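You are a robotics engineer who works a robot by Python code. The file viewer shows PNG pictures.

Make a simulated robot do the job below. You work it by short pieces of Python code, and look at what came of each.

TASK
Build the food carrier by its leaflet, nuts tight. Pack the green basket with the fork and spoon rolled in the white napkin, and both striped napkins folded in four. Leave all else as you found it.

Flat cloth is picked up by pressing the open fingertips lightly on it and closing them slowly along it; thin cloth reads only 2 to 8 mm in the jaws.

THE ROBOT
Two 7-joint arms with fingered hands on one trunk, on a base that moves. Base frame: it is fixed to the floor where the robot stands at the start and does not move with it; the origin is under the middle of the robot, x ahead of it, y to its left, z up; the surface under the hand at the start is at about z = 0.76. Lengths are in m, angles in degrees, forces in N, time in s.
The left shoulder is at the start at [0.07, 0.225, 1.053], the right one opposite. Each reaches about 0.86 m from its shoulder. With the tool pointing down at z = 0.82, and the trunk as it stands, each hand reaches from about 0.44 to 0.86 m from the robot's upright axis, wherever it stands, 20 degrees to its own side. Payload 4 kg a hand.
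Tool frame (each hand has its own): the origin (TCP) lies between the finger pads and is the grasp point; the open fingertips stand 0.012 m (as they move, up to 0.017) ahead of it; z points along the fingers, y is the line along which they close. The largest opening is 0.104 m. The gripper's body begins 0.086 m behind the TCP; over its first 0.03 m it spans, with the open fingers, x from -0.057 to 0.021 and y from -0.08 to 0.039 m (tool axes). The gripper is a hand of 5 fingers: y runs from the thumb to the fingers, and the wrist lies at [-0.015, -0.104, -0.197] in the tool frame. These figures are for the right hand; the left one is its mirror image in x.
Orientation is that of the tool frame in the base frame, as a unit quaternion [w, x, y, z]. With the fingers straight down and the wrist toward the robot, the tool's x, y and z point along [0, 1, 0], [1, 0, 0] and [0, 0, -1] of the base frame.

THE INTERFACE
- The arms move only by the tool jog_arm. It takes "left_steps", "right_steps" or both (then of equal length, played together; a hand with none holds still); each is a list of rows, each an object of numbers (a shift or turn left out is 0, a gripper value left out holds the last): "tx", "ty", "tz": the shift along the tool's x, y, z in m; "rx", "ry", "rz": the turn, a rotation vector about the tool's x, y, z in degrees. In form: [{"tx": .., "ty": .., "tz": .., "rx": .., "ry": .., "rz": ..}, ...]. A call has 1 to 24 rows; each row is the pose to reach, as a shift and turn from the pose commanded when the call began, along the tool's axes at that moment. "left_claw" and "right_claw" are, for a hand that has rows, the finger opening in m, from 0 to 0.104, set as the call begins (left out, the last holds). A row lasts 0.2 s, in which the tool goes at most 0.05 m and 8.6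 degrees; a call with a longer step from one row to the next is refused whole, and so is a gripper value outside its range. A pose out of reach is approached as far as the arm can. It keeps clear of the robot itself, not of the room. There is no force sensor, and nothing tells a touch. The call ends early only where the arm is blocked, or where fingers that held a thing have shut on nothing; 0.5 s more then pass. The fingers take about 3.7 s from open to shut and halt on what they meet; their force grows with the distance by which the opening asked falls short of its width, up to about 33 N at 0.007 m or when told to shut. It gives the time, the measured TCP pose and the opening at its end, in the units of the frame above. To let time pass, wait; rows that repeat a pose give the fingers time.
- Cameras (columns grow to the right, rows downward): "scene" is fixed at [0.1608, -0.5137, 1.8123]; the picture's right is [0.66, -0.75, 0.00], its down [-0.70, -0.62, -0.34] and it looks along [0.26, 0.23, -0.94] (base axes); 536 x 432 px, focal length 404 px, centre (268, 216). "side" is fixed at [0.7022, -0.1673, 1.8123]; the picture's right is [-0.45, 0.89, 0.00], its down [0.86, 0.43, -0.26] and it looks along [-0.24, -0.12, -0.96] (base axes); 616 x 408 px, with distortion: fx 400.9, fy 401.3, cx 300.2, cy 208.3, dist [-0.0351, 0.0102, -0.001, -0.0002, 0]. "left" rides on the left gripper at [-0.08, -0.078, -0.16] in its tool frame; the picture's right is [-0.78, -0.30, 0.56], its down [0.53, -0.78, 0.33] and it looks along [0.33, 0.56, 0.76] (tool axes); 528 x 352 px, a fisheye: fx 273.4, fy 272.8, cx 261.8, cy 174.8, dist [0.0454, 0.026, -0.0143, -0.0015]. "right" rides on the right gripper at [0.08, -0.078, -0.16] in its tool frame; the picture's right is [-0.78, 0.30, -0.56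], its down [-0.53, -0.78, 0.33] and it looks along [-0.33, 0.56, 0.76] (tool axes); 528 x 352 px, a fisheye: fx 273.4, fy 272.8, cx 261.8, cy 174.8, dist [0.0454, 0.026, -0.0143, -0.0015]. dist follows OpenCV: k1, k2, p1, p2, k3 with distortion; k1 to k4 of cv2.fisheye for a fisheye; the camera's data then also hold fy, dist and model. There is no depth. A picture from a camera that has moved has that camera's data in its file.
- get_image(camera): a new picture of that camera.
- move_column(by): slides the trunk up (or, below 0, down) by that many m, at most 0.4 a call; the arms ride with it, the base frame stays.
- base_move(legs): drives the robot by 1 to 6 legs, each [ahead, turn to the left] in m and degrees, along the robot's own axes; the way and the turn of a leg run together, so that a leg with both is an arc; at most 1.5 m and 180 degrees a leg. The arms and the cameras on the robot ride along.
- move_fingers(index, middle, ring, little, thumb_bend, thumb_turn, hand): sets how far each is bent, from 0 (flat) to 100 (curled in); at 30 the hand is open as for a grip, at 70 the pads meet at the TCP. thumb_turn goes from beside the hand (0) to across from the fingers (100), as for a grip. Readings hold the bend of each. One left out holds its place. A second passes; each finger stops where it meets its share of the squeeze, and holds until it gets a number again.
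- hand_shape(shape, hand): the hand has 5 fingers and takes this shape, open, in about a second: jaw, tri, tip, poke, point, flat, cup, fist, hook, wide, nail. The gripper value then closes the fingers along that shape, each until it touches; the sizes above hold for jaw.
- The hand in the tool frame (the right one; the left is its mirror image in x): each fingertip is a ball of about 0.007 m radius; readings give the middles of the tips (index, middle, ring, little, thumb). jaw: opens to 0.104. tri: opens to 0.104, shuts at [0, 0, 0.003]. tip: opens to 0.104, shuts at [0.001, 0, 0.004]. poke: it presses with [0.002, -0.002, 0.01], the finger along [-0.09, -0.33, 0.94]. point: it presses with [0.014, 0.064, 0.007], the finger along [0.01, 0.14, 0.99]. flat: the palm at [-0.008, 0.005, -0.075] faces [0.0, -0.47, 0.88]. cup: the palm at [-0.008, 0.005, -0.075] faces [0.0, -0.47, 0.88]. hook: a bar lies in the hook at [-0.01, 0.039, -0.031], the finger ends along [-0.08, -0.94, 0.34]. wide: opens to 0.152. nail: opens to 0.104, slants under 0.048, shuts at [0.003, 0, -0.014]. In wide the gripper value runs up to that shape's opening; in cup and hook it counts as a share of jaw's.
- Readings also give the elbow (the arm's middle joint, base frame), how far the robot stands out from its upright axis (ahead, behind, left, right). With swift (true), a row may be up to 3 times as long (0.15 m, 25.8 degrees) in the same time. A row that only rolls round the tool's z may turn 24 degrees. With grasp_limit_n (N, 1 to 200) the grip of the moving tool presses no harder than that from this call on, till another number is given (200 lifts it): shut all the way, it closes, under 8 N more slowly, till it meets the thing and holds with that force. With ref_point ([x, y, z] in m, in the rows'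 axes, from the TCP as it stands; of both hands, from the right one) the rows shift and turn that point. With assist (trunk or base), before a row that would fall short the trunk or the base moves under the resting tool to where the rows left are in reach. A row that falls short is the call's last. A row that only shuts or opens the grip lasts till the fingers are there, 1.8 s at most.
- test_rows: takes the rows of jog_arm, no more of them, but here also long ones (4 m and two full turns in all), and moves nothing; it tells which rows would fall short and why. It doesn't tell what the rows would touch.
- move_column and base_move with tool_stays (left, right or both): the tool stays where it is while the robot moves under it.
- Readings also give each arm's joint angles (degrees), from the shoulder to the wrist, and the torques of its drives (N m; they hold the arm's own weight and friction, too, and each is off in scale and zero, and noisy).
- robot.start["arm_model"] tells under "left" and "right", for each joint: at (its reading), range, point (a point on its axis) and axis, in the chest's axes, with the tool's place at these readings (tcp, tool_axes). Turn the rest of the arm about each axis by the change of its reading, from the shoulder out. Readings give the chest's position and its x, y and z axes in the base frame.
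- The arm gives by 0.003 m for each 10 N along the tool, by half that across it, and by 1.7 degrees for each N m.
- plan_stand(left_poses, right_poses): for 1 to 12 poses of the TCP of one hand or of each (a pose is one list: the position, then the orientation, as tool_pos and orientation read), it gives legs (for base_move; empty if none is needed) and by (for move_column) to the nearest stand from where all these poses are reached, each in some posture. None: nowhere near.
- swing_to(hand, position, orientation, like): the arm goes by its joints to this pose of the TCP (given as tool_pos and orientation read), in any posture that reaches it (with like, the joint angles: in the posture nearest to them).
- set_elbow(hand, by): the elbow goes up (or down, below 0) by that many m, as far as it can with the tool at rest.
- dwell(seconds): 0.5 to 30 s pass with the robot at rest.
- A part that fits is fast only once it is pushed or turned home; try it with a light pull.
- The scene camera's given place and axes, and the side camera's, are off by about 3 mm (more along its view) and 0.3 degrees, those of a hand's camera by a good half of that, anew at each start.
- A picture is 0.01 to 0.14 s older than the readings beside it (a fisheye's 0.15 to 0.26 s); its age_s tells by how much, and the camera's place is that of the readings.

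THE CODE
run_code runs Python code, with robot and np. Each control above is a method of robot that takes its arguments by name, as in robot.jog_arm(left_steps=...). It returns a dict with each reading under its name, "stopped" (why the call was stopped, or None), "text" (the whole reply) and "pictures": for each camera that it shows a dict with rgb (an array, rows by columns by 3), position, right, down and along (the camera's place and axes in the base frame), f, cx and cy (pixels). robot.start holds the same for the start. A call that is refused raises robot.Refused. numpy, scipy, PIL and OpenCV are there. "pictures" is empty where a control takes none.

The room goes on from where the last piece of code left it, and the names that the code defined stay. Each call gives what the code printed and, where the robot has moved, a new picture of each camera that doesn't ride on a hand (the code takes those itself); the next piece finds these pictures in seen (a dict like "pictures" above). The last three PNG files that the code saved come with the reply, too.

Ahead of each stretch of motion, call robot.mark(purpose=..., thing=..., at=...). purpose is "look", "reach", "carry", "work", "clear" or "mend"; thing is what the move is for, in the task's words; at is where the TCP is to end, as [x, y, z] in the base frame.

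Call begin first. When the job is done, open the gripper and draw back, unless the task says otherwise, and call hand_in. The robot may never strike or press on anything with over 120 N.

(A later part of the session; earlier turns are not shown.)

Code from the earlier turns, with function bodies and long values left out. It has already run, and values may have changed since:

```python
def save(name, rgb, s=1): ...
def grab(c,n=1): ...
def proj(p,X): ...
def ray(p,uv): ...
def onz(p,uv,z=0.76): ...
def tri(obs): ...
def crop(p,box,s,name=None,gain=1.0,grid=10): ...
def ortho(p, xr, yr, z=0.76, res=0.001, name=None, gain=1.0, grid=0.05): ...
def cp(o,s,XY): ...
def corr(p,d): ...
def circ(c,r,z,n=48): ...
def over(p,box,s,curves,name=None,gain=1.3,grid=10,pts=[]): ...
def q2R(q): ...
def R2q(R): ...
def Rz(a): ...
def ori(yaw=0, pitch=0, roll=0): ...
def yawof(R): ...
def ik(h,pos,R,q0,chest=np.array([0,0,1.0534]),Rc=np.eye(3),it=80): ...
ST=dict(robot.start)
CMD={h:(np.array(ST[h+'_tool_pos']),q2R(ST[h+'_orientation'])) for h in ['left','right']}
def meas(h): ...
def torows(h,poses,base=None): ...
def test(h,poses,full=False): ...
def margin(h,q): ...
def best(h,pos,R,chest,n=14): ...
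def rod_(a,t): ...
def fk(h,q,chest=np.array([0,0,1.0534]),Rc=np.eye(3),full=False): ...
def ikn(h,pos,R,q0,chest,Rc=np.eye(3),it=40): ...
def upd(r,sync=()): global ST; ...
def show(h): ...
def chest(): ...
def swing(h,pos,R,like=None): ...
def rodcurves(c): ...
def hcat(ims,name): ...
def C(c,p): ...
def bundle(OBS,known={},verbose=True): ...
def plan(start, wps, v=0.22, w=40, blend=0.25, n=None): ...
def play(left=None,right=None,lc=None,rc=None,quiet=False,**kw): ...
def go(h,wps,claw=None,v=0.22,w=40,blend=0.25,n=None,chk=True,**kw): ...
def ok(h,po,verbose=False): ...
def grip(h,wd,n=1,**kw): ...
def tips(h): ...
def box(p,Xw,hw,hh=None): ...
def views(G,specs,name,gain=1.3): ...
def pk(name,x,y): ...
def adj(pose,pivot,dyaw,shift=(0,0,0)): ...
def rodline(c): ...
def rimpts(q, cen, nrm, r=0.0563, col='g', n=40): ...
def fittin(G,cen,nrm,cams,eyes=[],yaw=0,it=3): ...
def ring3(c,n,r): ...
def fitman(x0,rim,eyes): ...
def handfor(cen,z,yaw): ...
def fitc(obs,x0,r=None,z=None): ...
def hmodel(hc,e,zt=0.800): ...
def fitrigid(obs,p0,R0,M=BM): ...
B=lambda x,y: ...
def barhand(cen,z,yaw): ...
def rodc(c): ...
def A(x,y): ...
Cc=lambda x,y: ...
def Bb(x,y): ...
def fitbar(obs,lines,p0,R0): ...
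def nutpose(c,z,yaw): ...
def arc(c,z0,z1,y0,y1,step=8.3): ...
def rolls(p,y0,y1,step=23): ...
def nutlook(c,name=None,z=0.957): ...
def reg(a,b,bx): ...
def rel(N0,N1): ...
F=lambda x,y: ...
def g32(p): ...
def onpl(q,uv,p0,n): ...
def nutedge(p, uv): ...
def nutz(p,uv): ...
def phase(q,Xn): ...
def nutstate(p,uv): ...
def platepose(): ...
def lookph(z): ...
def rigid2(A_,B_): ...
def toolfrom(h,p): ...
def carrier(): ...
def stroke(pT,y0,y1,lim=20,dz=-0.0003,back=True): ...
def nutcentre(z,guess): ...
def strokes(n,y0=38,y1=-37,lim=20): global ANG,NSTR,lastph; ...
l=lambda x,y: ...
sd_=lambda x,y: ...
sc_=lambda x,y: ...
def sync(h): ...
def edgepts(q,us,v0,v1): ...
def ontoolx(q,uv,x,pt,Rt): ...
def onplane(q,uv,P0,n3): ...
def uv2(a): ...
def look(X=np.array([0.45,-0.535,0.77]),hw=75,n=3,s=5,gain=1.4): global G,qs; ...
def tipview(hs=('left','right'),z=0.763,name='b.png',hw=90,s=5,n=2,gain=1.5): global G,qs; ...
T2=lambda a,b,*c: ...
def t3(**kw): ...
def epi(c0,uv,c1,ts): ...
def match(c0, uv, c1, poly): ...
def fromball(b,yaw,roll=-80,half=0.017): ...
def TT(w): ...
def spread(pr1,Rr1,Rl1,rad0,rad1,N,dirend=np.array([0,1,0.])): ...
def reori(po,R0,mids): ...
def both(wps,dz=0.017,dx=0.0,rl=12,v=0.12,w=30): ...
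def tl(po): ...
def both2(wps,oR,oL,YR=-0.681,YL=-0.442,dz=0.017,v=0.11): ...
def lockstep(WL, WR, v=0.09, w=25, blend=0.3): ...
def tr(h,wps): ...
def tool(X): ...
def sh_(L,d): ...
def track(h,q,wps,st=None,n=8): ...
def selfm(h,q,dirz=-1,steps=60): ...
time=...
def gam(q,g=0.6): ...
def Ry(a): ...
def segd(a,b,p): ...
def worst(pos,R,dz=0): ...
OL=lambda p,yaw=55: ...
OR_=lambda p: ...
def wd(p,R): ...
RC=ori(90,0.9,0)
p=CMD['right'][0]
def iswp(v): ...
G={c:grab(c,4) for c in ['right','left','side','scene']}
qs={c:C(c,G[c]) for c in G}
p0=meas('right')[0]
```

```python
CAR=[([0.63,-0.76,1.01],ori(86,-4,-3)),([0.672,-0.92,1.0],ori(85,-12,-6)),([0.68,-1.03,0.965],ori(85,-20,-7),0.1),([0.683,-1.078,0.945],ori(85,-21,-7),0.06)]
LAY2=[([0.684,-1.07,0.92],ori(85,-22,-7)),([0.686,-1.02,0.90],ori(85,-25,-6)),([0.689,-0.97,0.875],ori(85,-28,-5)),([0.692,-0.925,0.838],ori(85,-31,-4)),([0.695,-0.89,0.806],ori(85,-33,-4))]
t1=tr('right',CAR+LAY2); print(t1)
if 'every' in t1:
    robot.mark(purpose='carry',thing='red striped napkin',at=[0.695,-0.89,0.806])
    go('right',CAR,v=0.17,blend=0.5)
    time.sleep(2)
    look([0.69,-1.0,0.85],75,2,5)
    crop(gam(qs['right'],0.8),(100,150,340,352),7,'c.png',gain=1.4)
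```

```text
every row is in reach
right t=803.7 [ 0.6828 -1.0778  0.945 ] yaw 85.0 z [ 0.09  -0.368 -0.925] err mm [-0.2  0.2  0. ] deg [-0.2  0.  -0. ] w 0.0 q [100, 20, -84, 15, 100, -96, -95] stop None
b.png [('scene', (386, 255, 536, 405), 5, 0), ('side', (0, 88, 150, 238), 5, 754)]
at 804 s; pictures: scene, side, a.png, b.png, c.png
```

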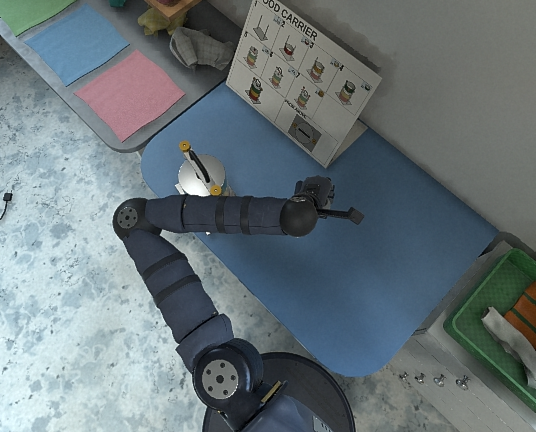

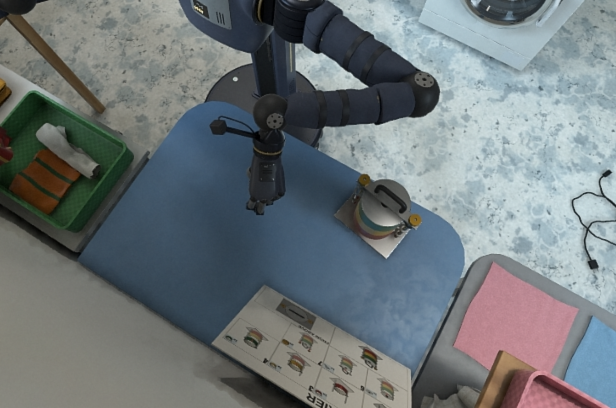

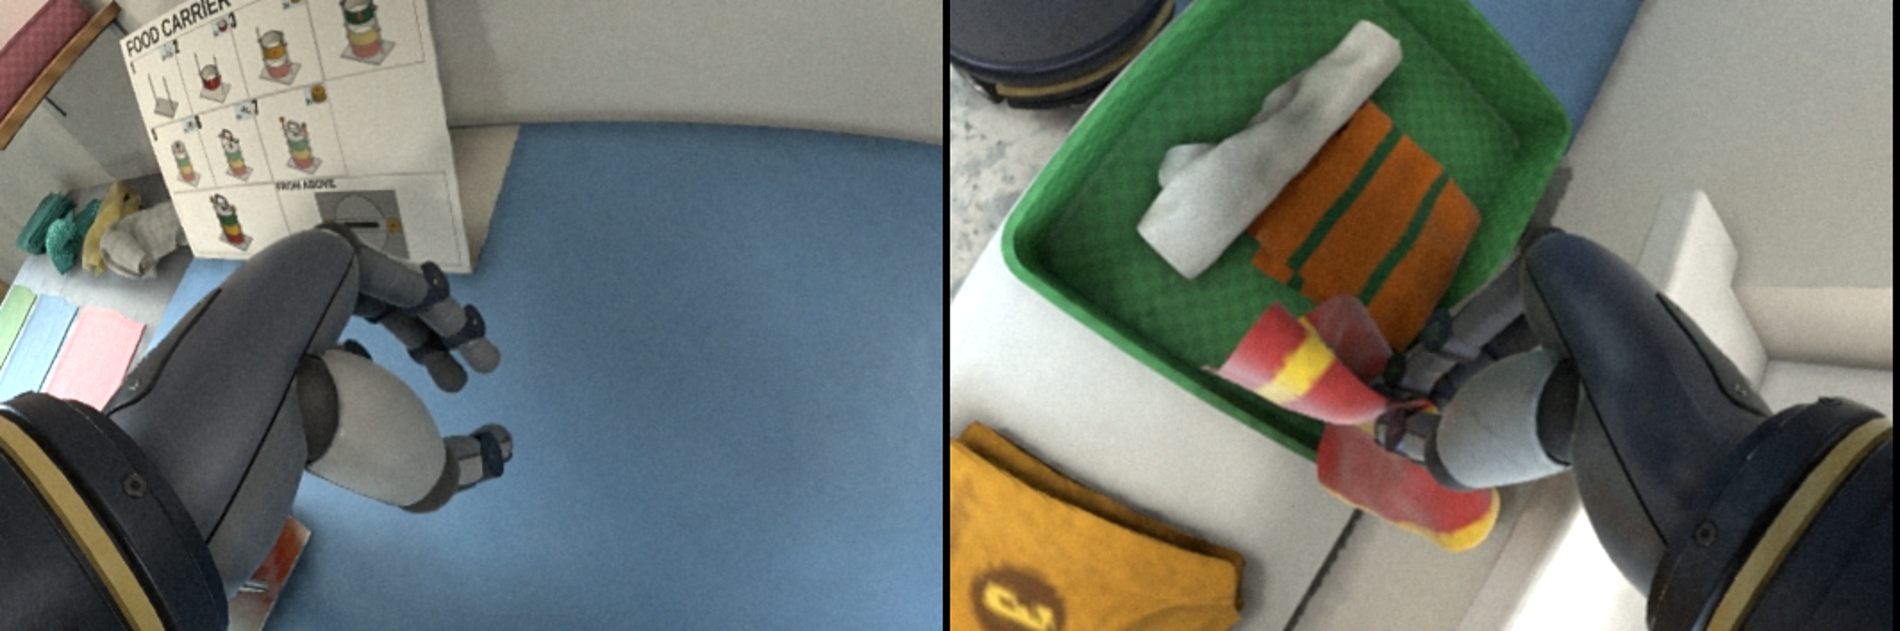

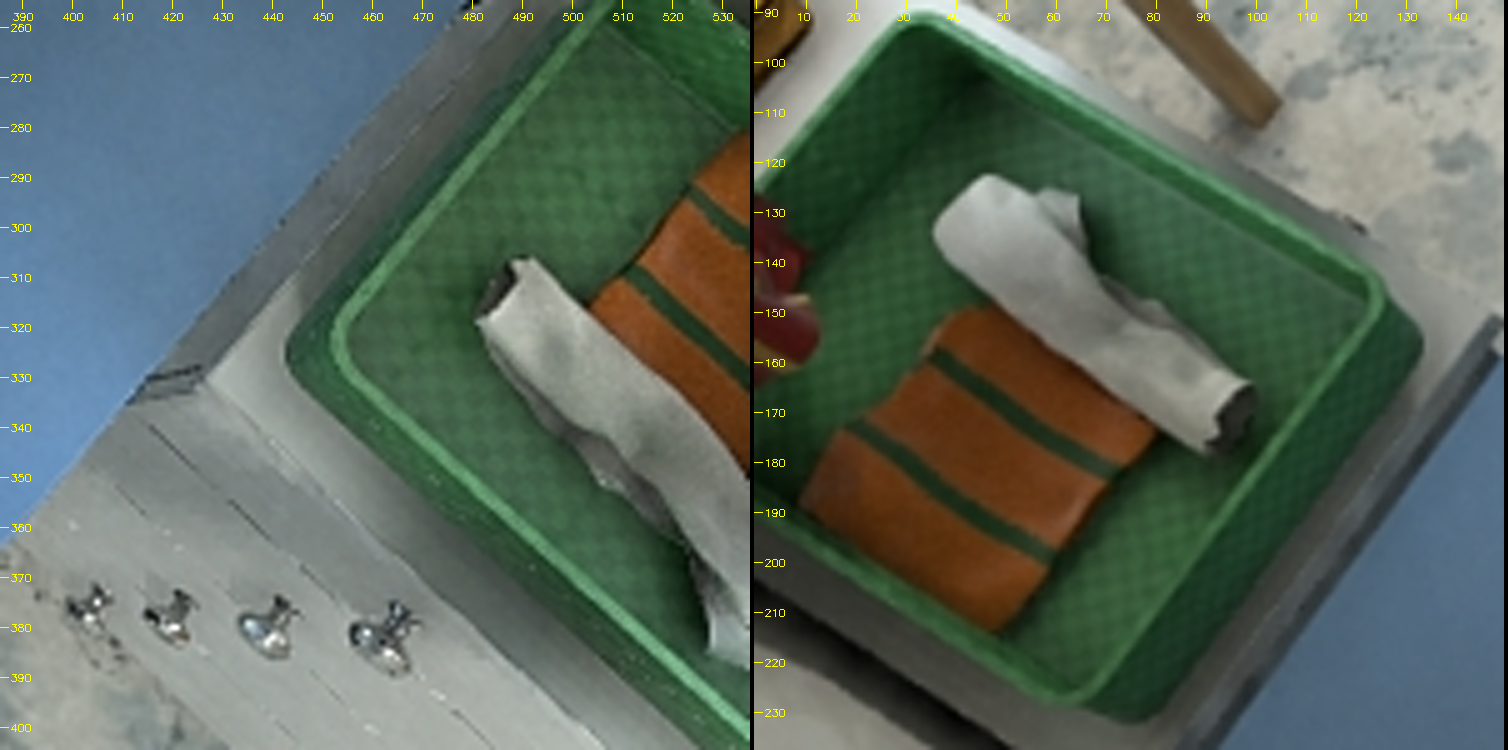

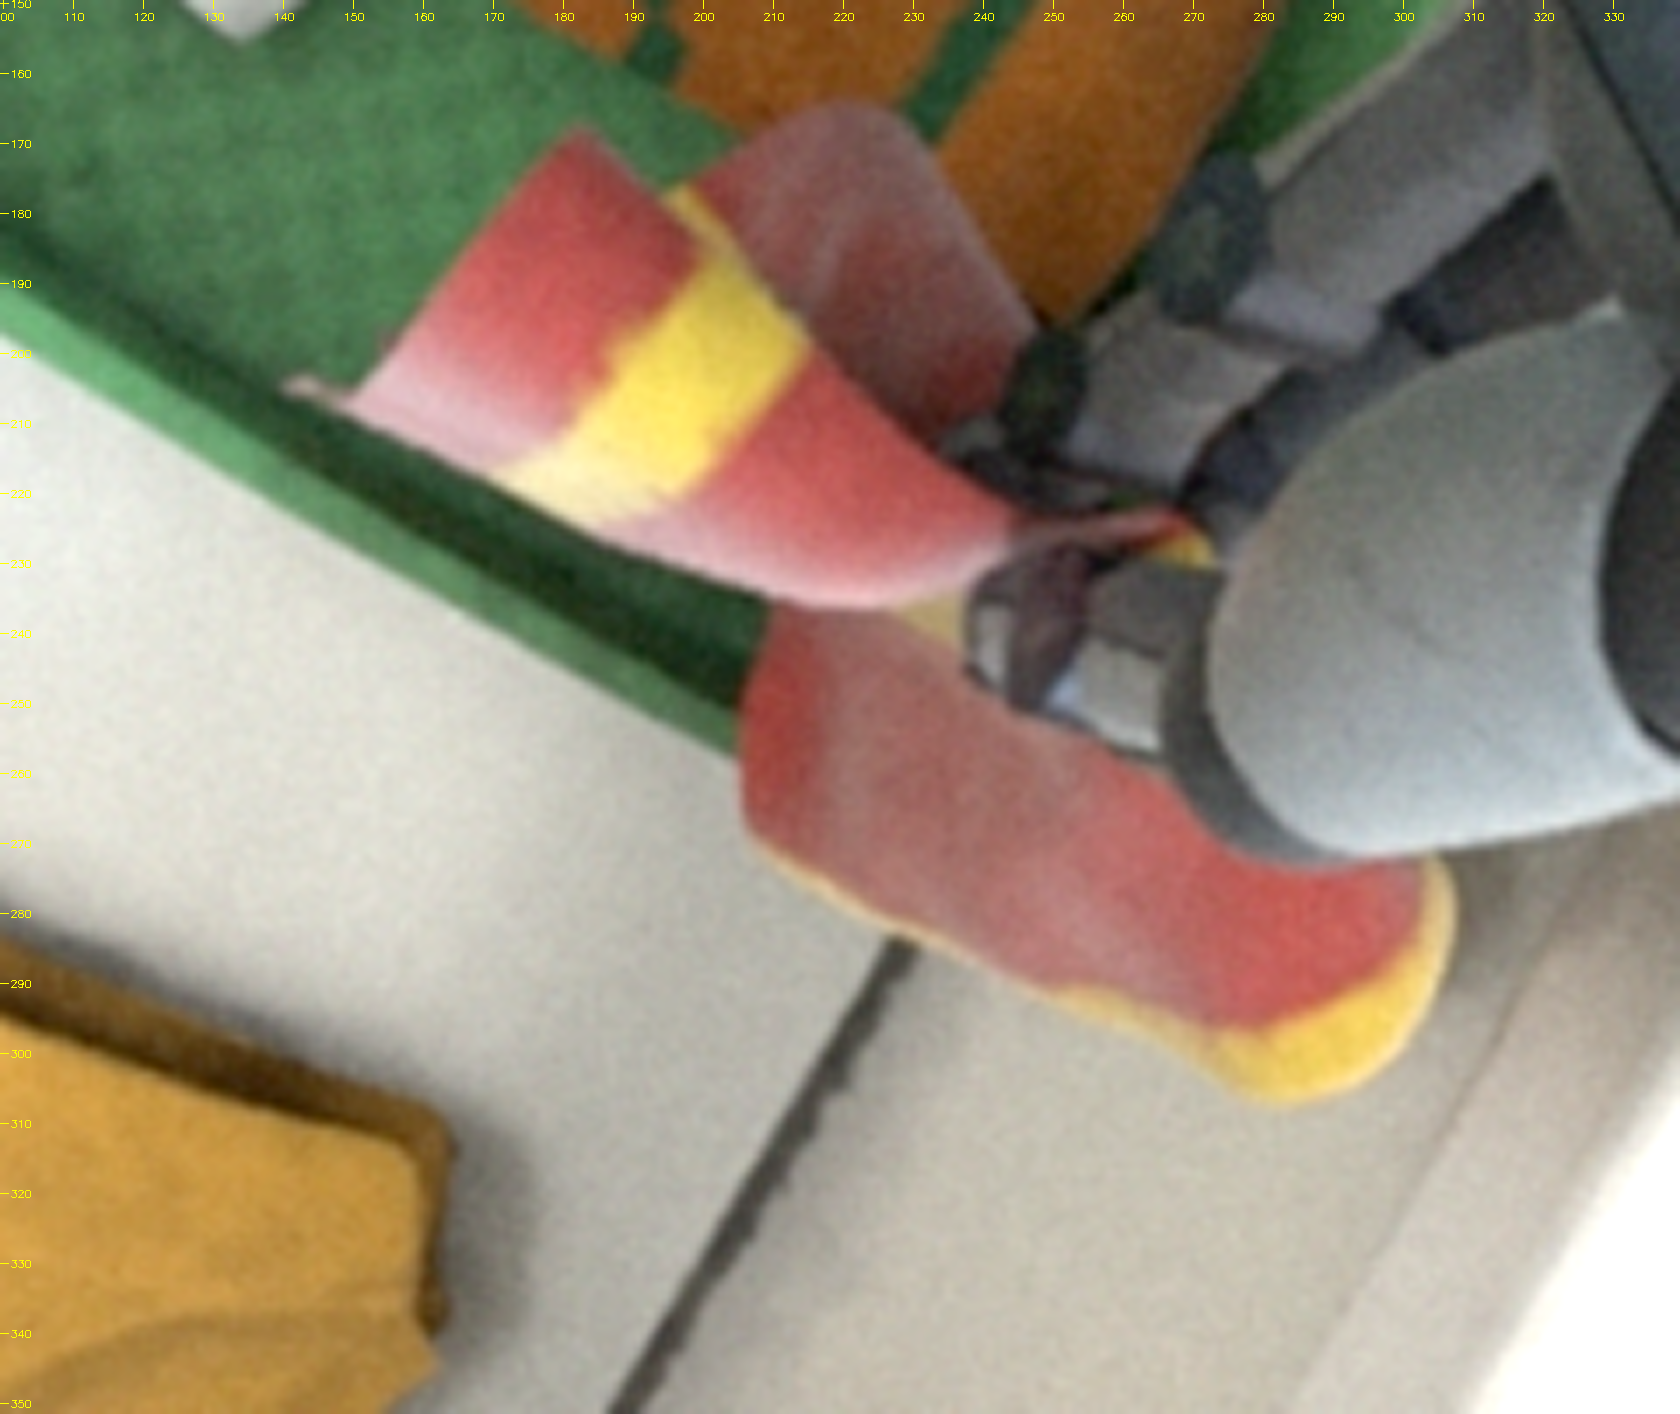

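```python
print('ridge',t3(right=(222,164),side=(12.5,155)))
LAY2=[([0.684,-1.068,0.922],ori(85,-23,-7)),([0.686,-1.03,0.909],ori(85,-26,-6)),([0.689,-0.985,0.888],ori(85,-29,-5)),([0.692,-0.935,0.85],ori(85,-32,-4)),([0.695,-0.892,0.808],ori(85,-34,-4))]
robot.mark(purpose='carry',thing='red striped napkin',at=[0.695,-0.892,0.808])
go('right',LAY2,v=0.075,blend=0.35)
look([0.69,-0.96,0.79],75,3,5)
crop(gam(qs['right'],0.8),(70,130,330,352),6,'a.png',gain=1.6)
ortho(qs['right'],(0.56,0.80),(-1.13,-0.82),z=0.785,res=0.0003,gain=1.8,name='c.png')
```

```text
ridge ([0.675, -1.03, 0.835], [1.09, 0.49])
right t=808.3 [ 0.6944 -0.8923  0.8082] yaw 84.7 z [ 0.018 -0.561 -0.827] err mm [-0.6 -0.3  0.2] deg [ 0.  -0.  -0.3] w 0.0 q [88, 4, -93, 28, 94, -83, -68] stop None
b.png [('scene', (386, 246, 536, 396), 5, 0), ('side', (0, 102, 150, 252), 5, 754)]
at 808 s; pictures: scene, side, b.png, a.png, c.png
```

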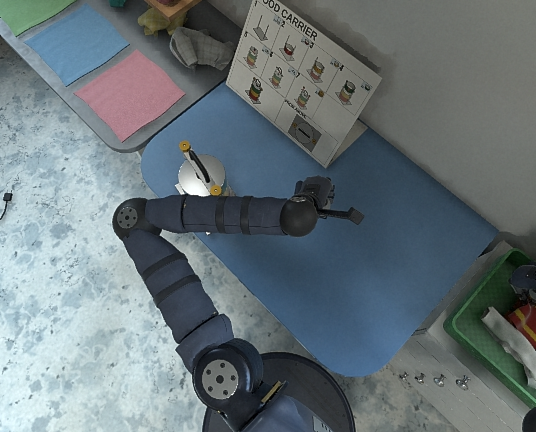

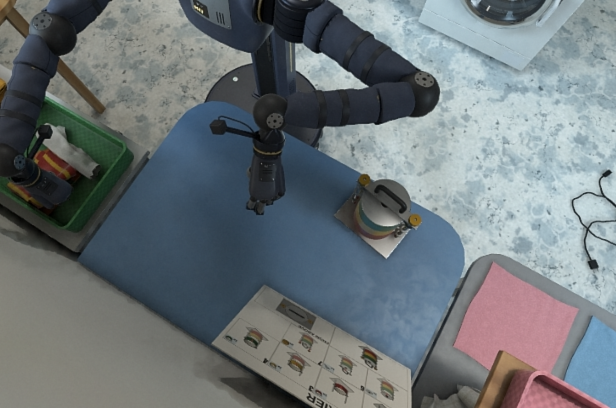

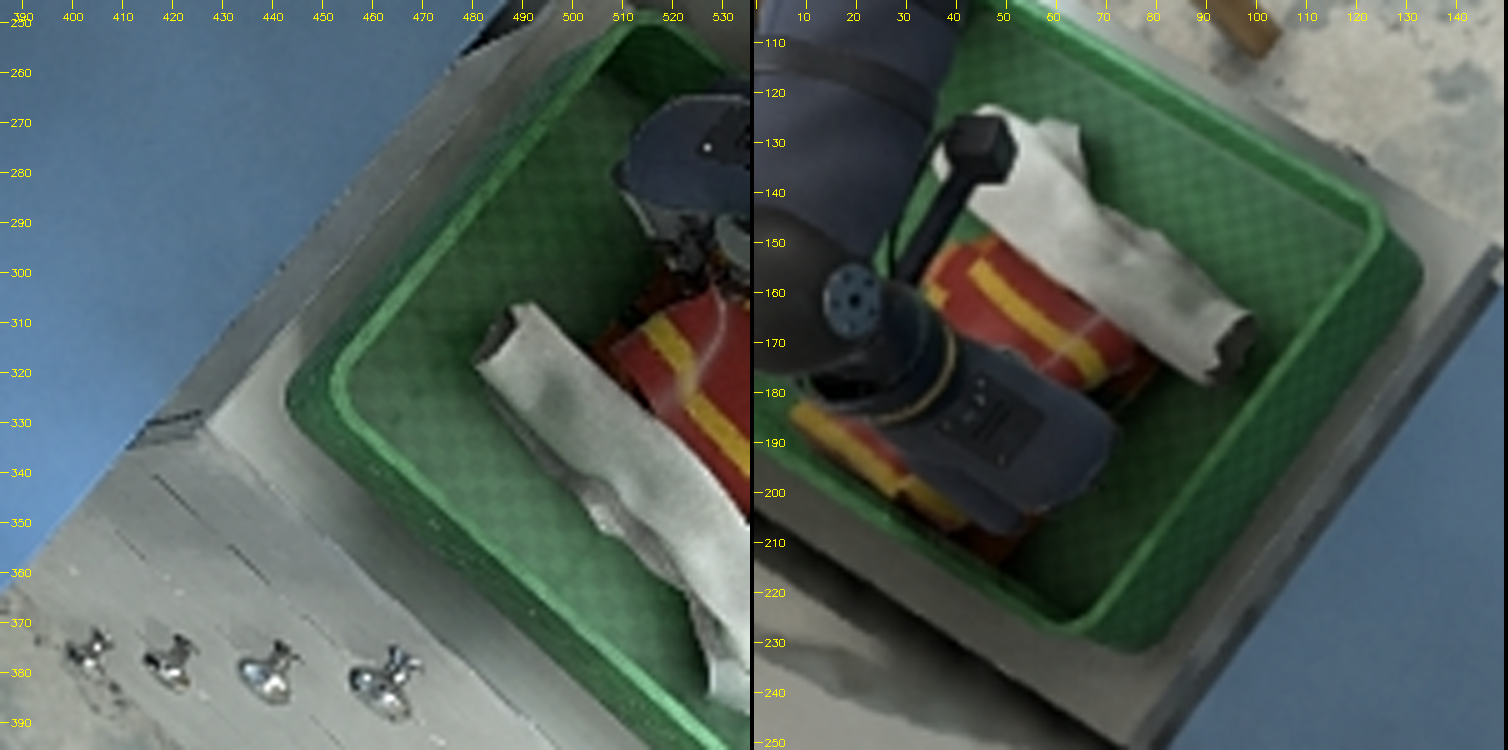

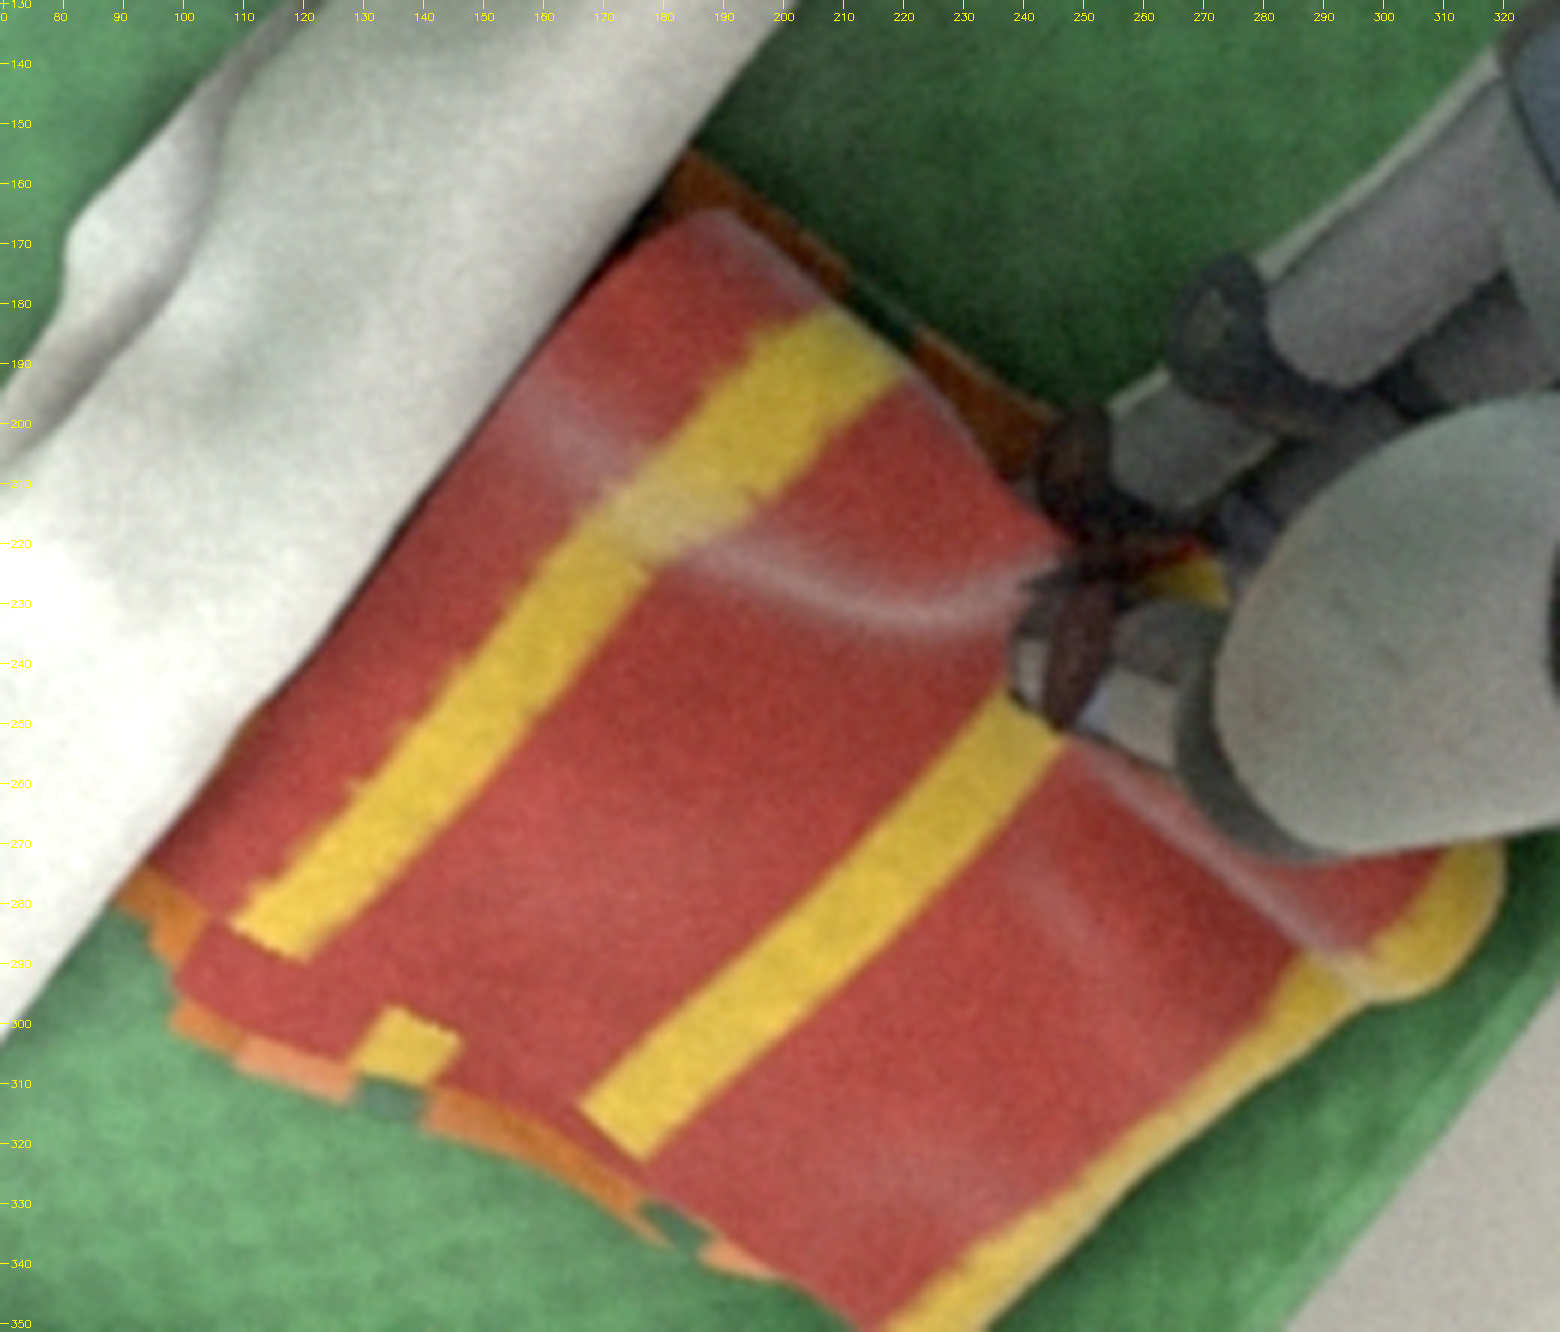

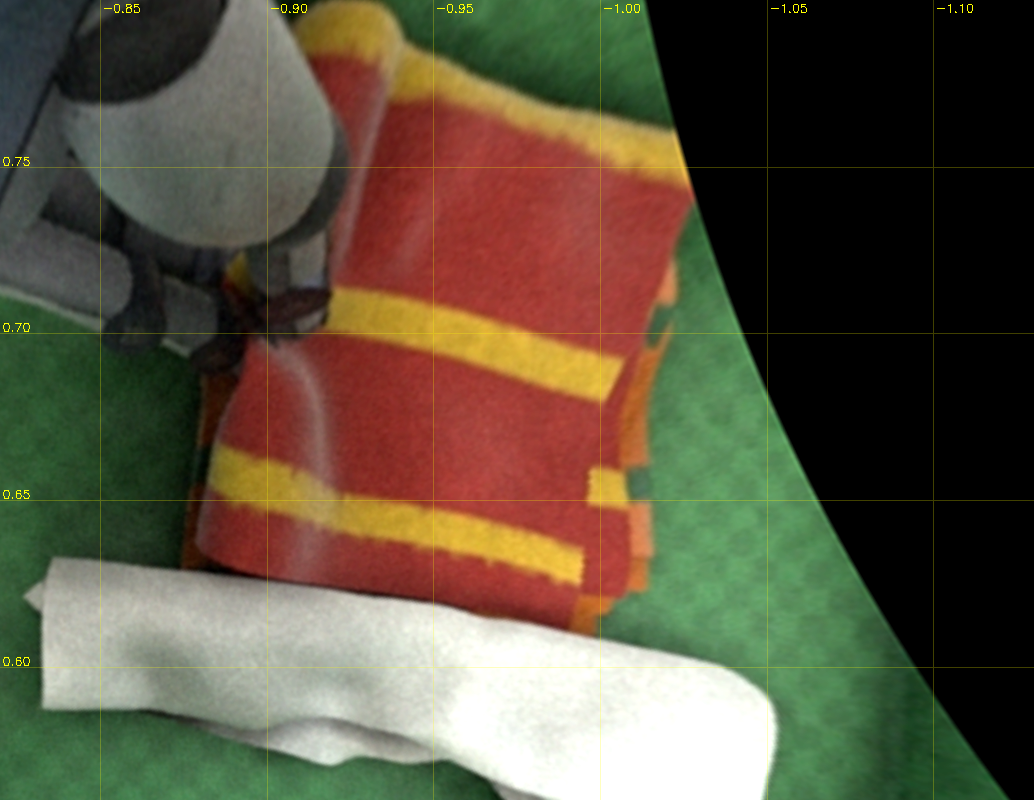

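```python
G={c:grab(c,8) for c in ['right','side','scene']}; qs={c:C(c,G[c]) for c in G}
hcat([crop(gam(qs['scene'],0.55),(490,285,536,355),14,None,gain=1.4),crop(gam(qs['side'],0.55),(0,135,90,220),12,None,gain=1.4)],'a.png')
crop(gam(qs['right'],0.6),(75,240,235,352),11,'b.png',gain=1.4)
```

```text
at 808 s; pictures: a.png, b.png
```

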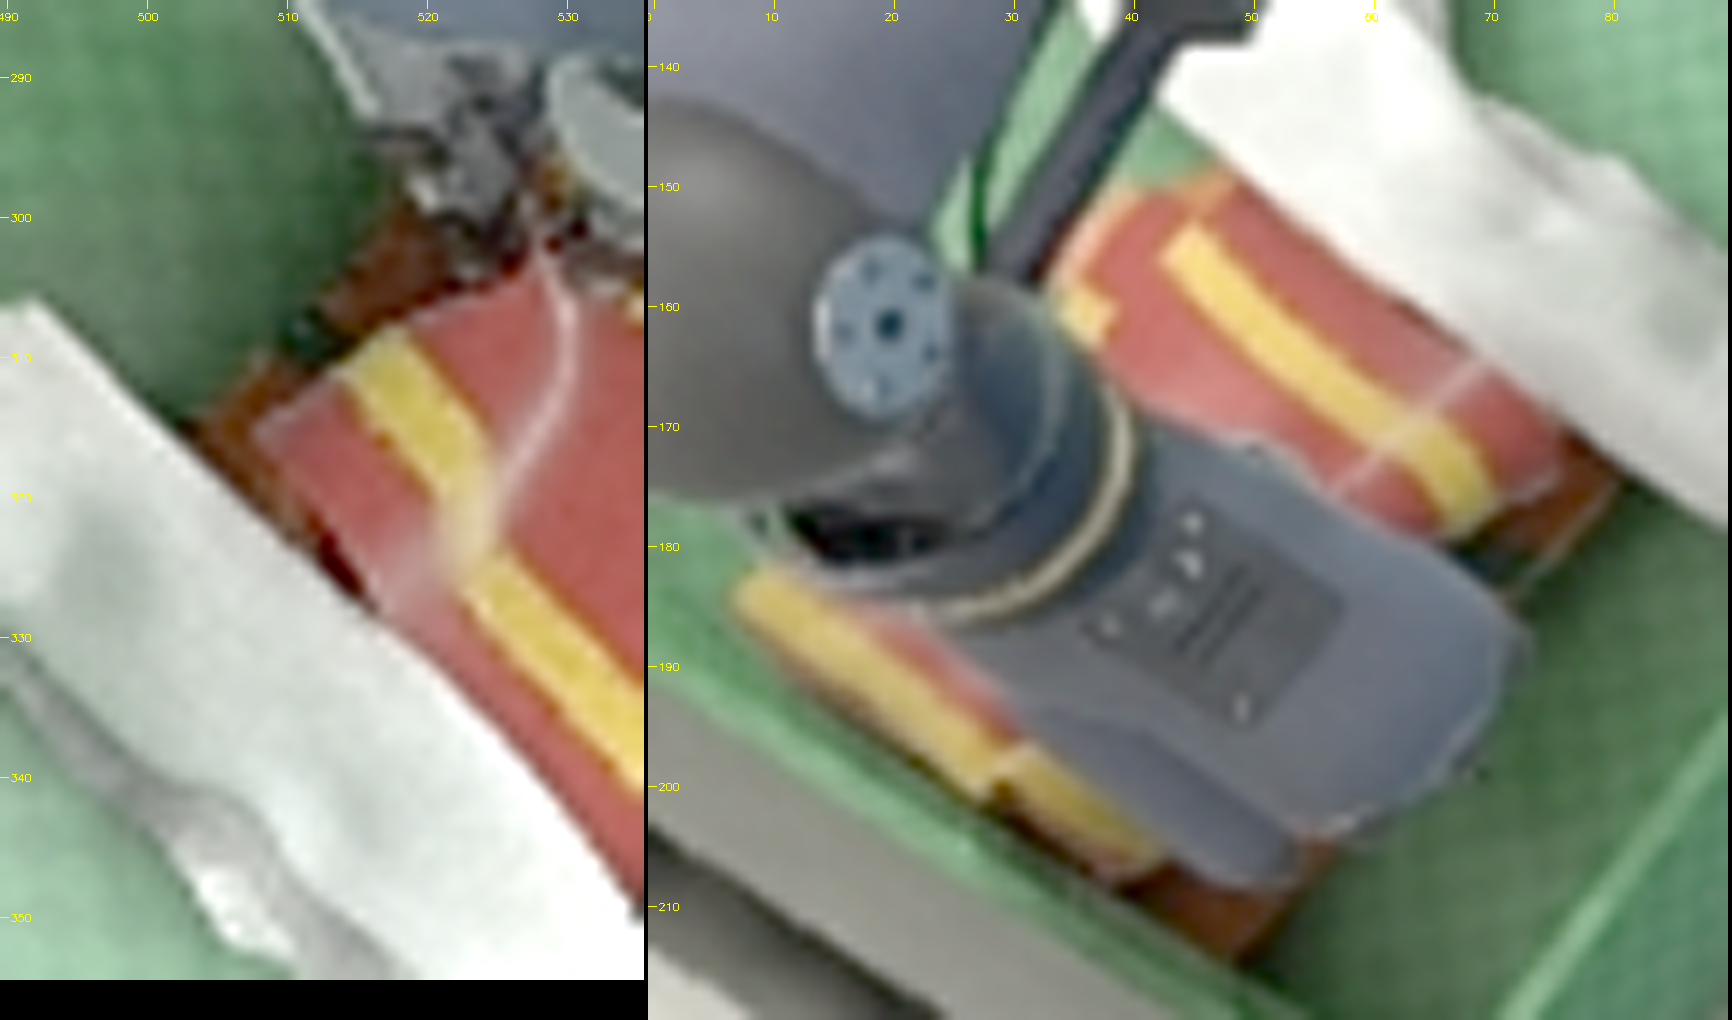

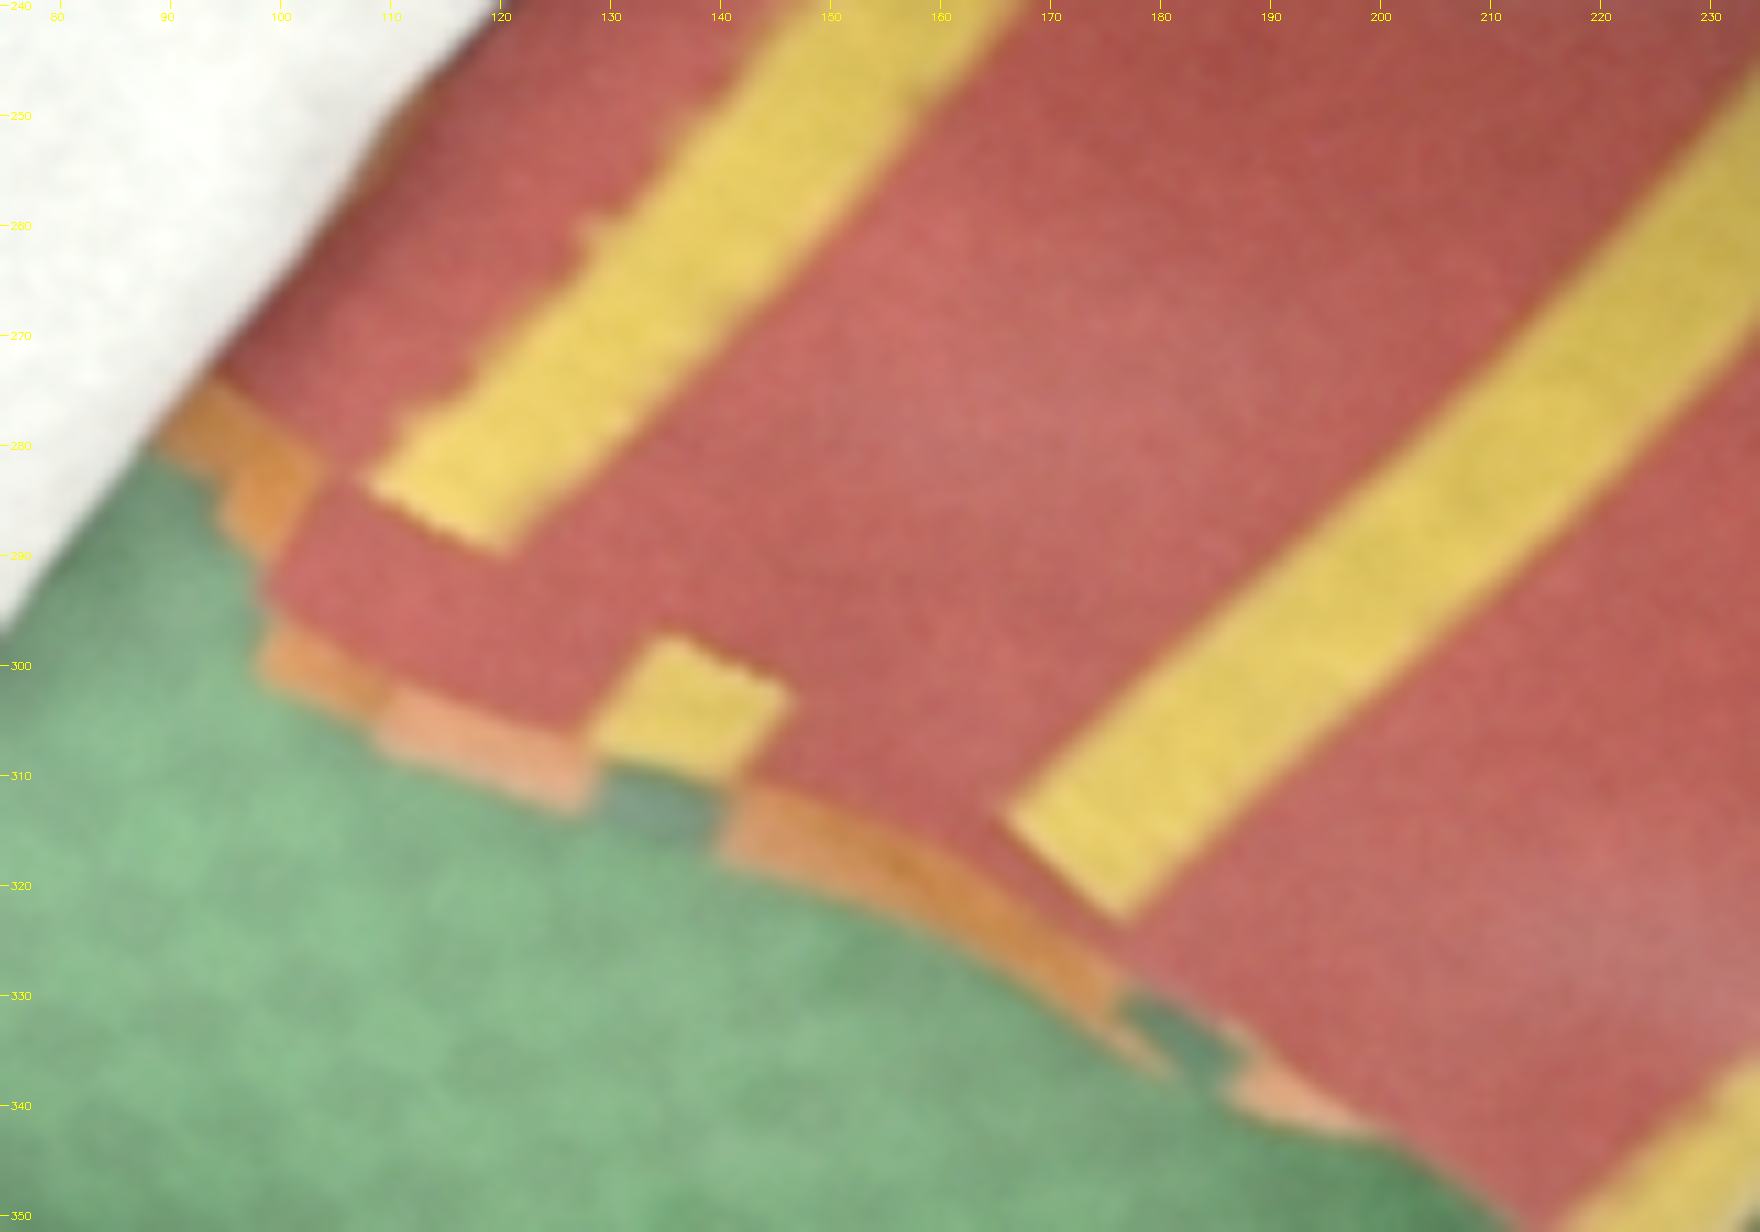

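```python
OUT=[([0.694,-0.879,0.829],ori(85,-28,-5),0.04),([0.685,-0.872,0.865],ori(83,-22,-7),0.08),([0.65,-0.87,0.93],ori(75,-15,-10))]
t1=tr('right',OUT); print(t1)
if 'every' in t1:
    robot.mark(purpose='clear',thing='red striped napkin',at=[0.65,-0.87,0.93])
    grip('right',0.024,1)
    go('right',OUT,v=0.15)
    look([0.69,-0.96,0.78],75,3,5)
    ortho(qs['right'],(0.54,0.80),(-1.13,-0.80),z=0.785,res=0.0003,gain=1.6,name='c.png')
```

```text
every row is in reach
right t=809.3 [ 0.6945 -0.8924  0.8079] yaw 84.7 z [ 0.02  -0.561 -0.827] err mm [-0.5 -0.4 -0.1] deg [ 0.  -0.1 -0.3] w 0.0255 q [88, 4, -93, 28, 94, -83, -68] stop None
right t=811.7 [ 0.6497 -0.8709  0.9303] yaw 74.7 z [ 0.1   -0.291 -0.952] err mm [-0.3 -0.9  0.3] deg [ 0.   0.  -0.3] w 0.0255 q [98, 27, -87, 67, 102, -76, -44] stop None
b.png [('scene', (386, 246, 536, 396), 5, 0), ('side', (0, 103, 150, 253), 5, 754)]
at 812 s; pictures: scene, side, a.png, b.png, c.png
```

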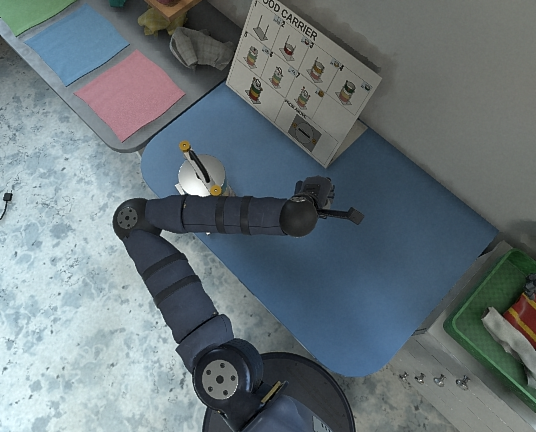

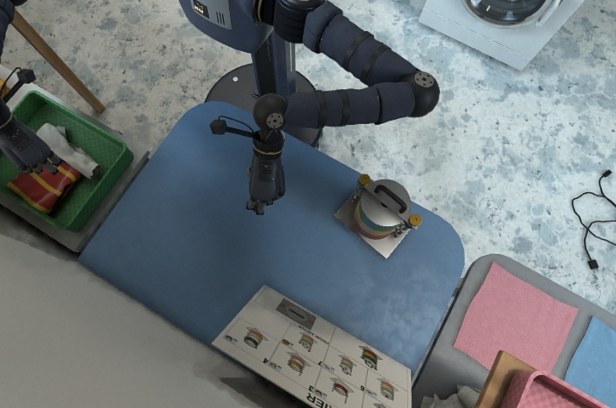

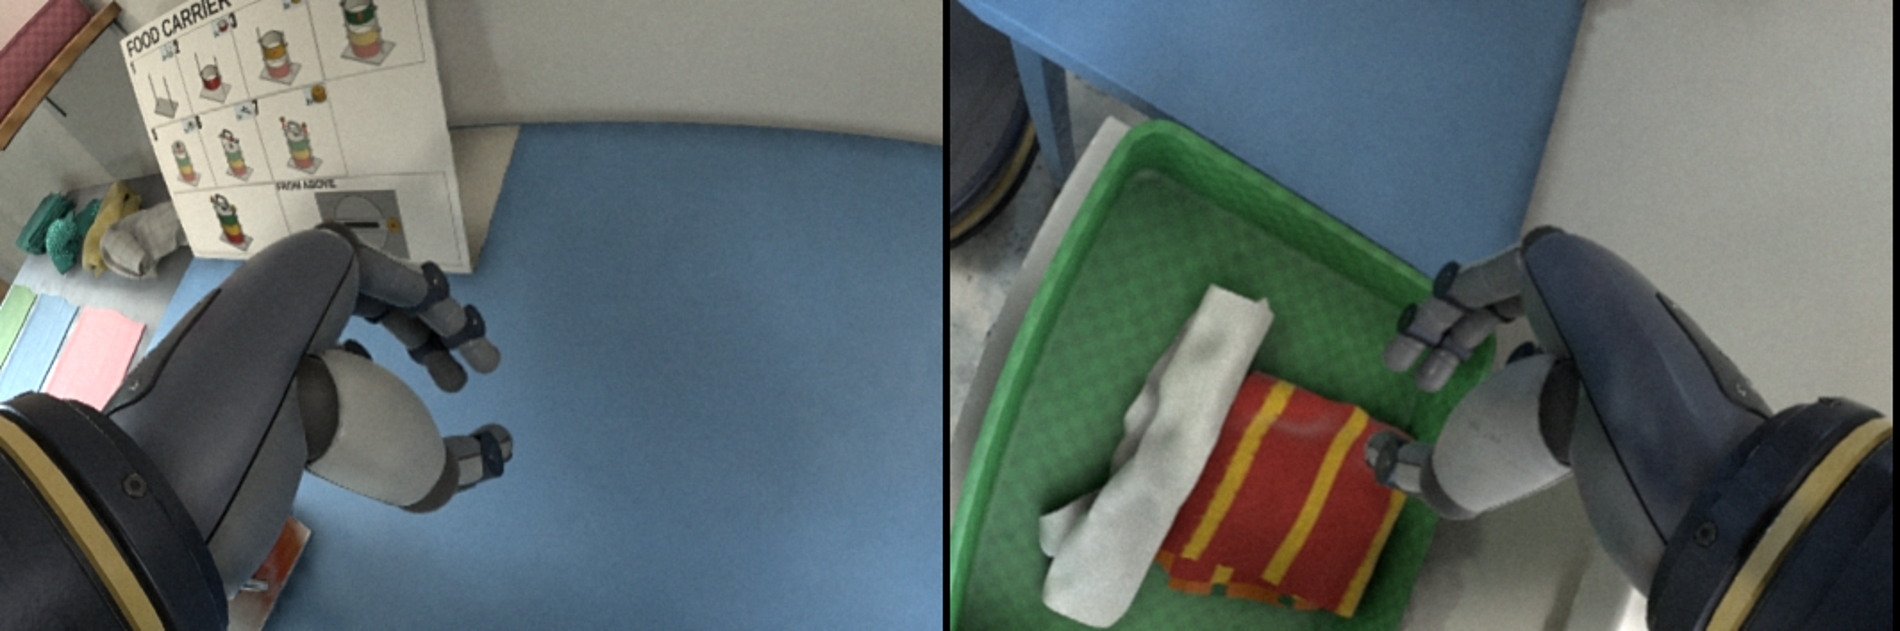

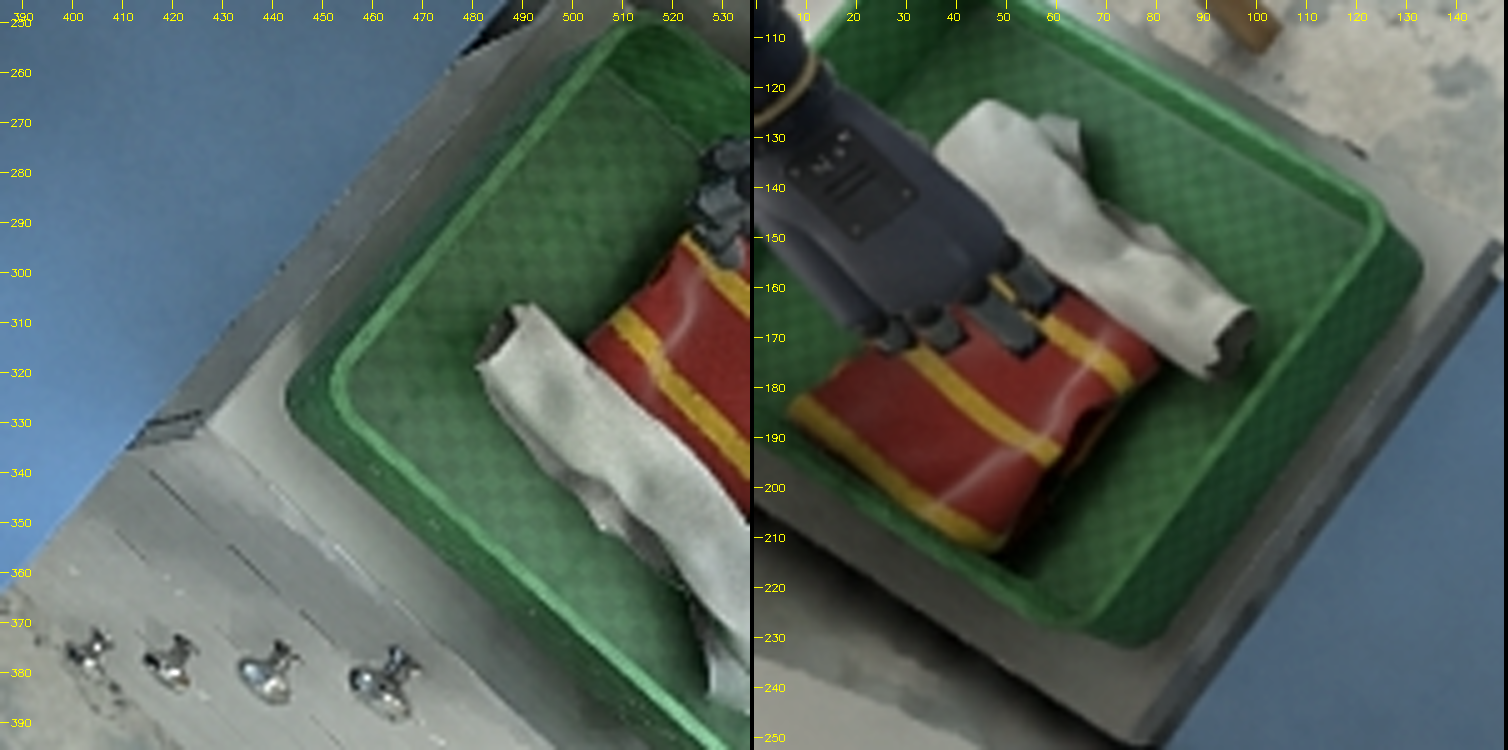

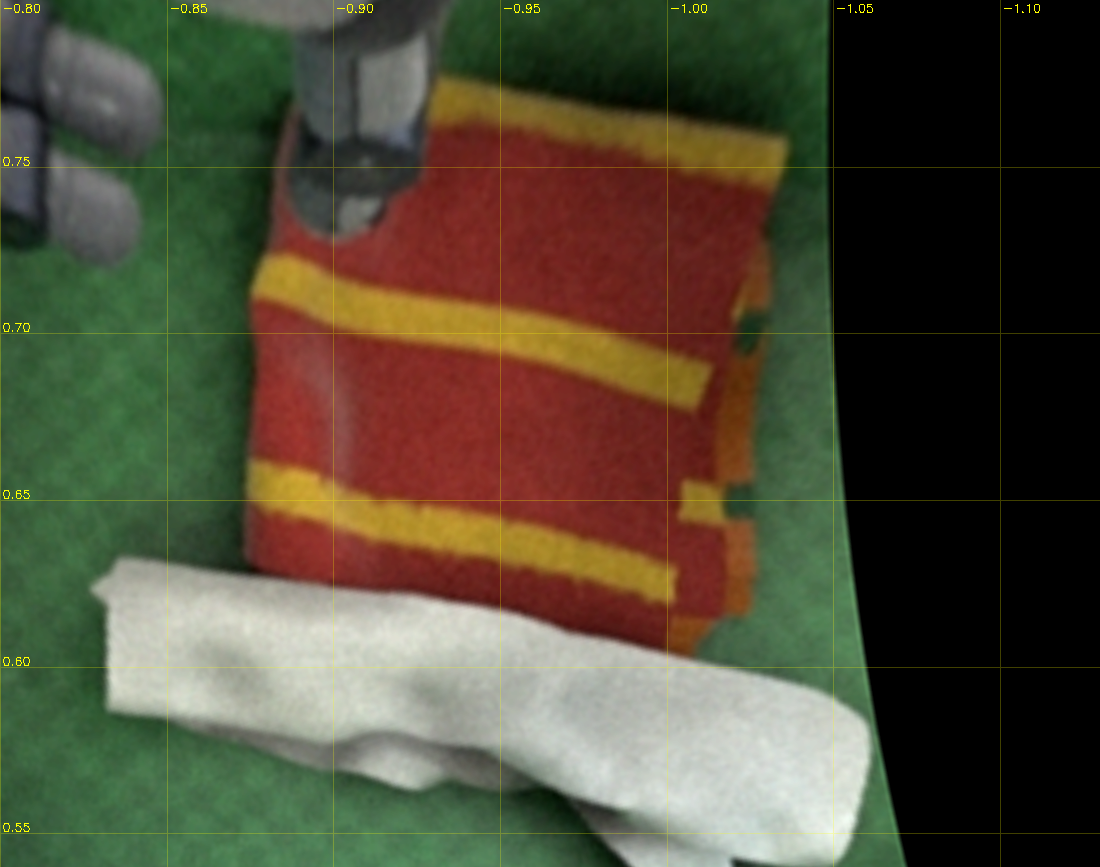

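```python
WL=[([0.52,-0.50,1.03],ori(0,10,-25))]; WR=[([0.53,-0.88,1.04],ori(50,-5,-5))]
a,b=lockstep(WL,WR,v=0.12,w=25,blend=0.4)
print([worst(*w_)[0] for w_ in a[::2]])
if ok('left',a) and ok('right',b):
    robot.mark(purpose='clear',thing='green basket',at=[0.53,-0.88,1.04])
    play(left=a,right=b,lc=0.07,rc=0.07)
    print(ST['left_elbow'])
    look([0.69,-0.96,0.78],75,4,5)
    uv=proj(qs['left'],np.array([[0.69,-0.93,0.79]]))[0]; print(uv)
    u,v=int(np.clip(uv[0],60,468)),int(np.clip(uv[1],50,302))
    crop(gam(qs['left'],0.75),(u-60,v-50,u+60,v+50),11,'c.png',gain=1.4)
```

```text
[np.float64(0.122), np.float64(0.117), np.float64(0.109), np.float64(0.099), np.float64(0.091)]
left t=814.1 [ 0.5212 -0.4996  1.0306] yaw 0.2 z [ 0.156 -0.425 -0.892] err mm [1.2 0.4 0.6] deg [-0.2  0.2  0.2] w 0.0697 q [113, 77, -88, 128, 80, -62, 69] stop None
right t=814.1 [ 0.5303 -0.8807  1.0402] yaw 50.0 z [ 0.013 -0.122 -0.993] err mm [ 0.3 -0.7  0.2] deg [ 0.1 -0.1 -0. ] w 0.0697 q [110, 47, -83, 99, 103, -77, -1] stop None
[0.217, -0.16, 1.092]
b.png [('scene', (386, 246, 536, 396), 5, 0), ('side', (0, 103, 150, 253), 5, 754)]
[457.7762 141.1994]
at 814 s; pictures: scene, side, a.png, b.png, c.png
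```

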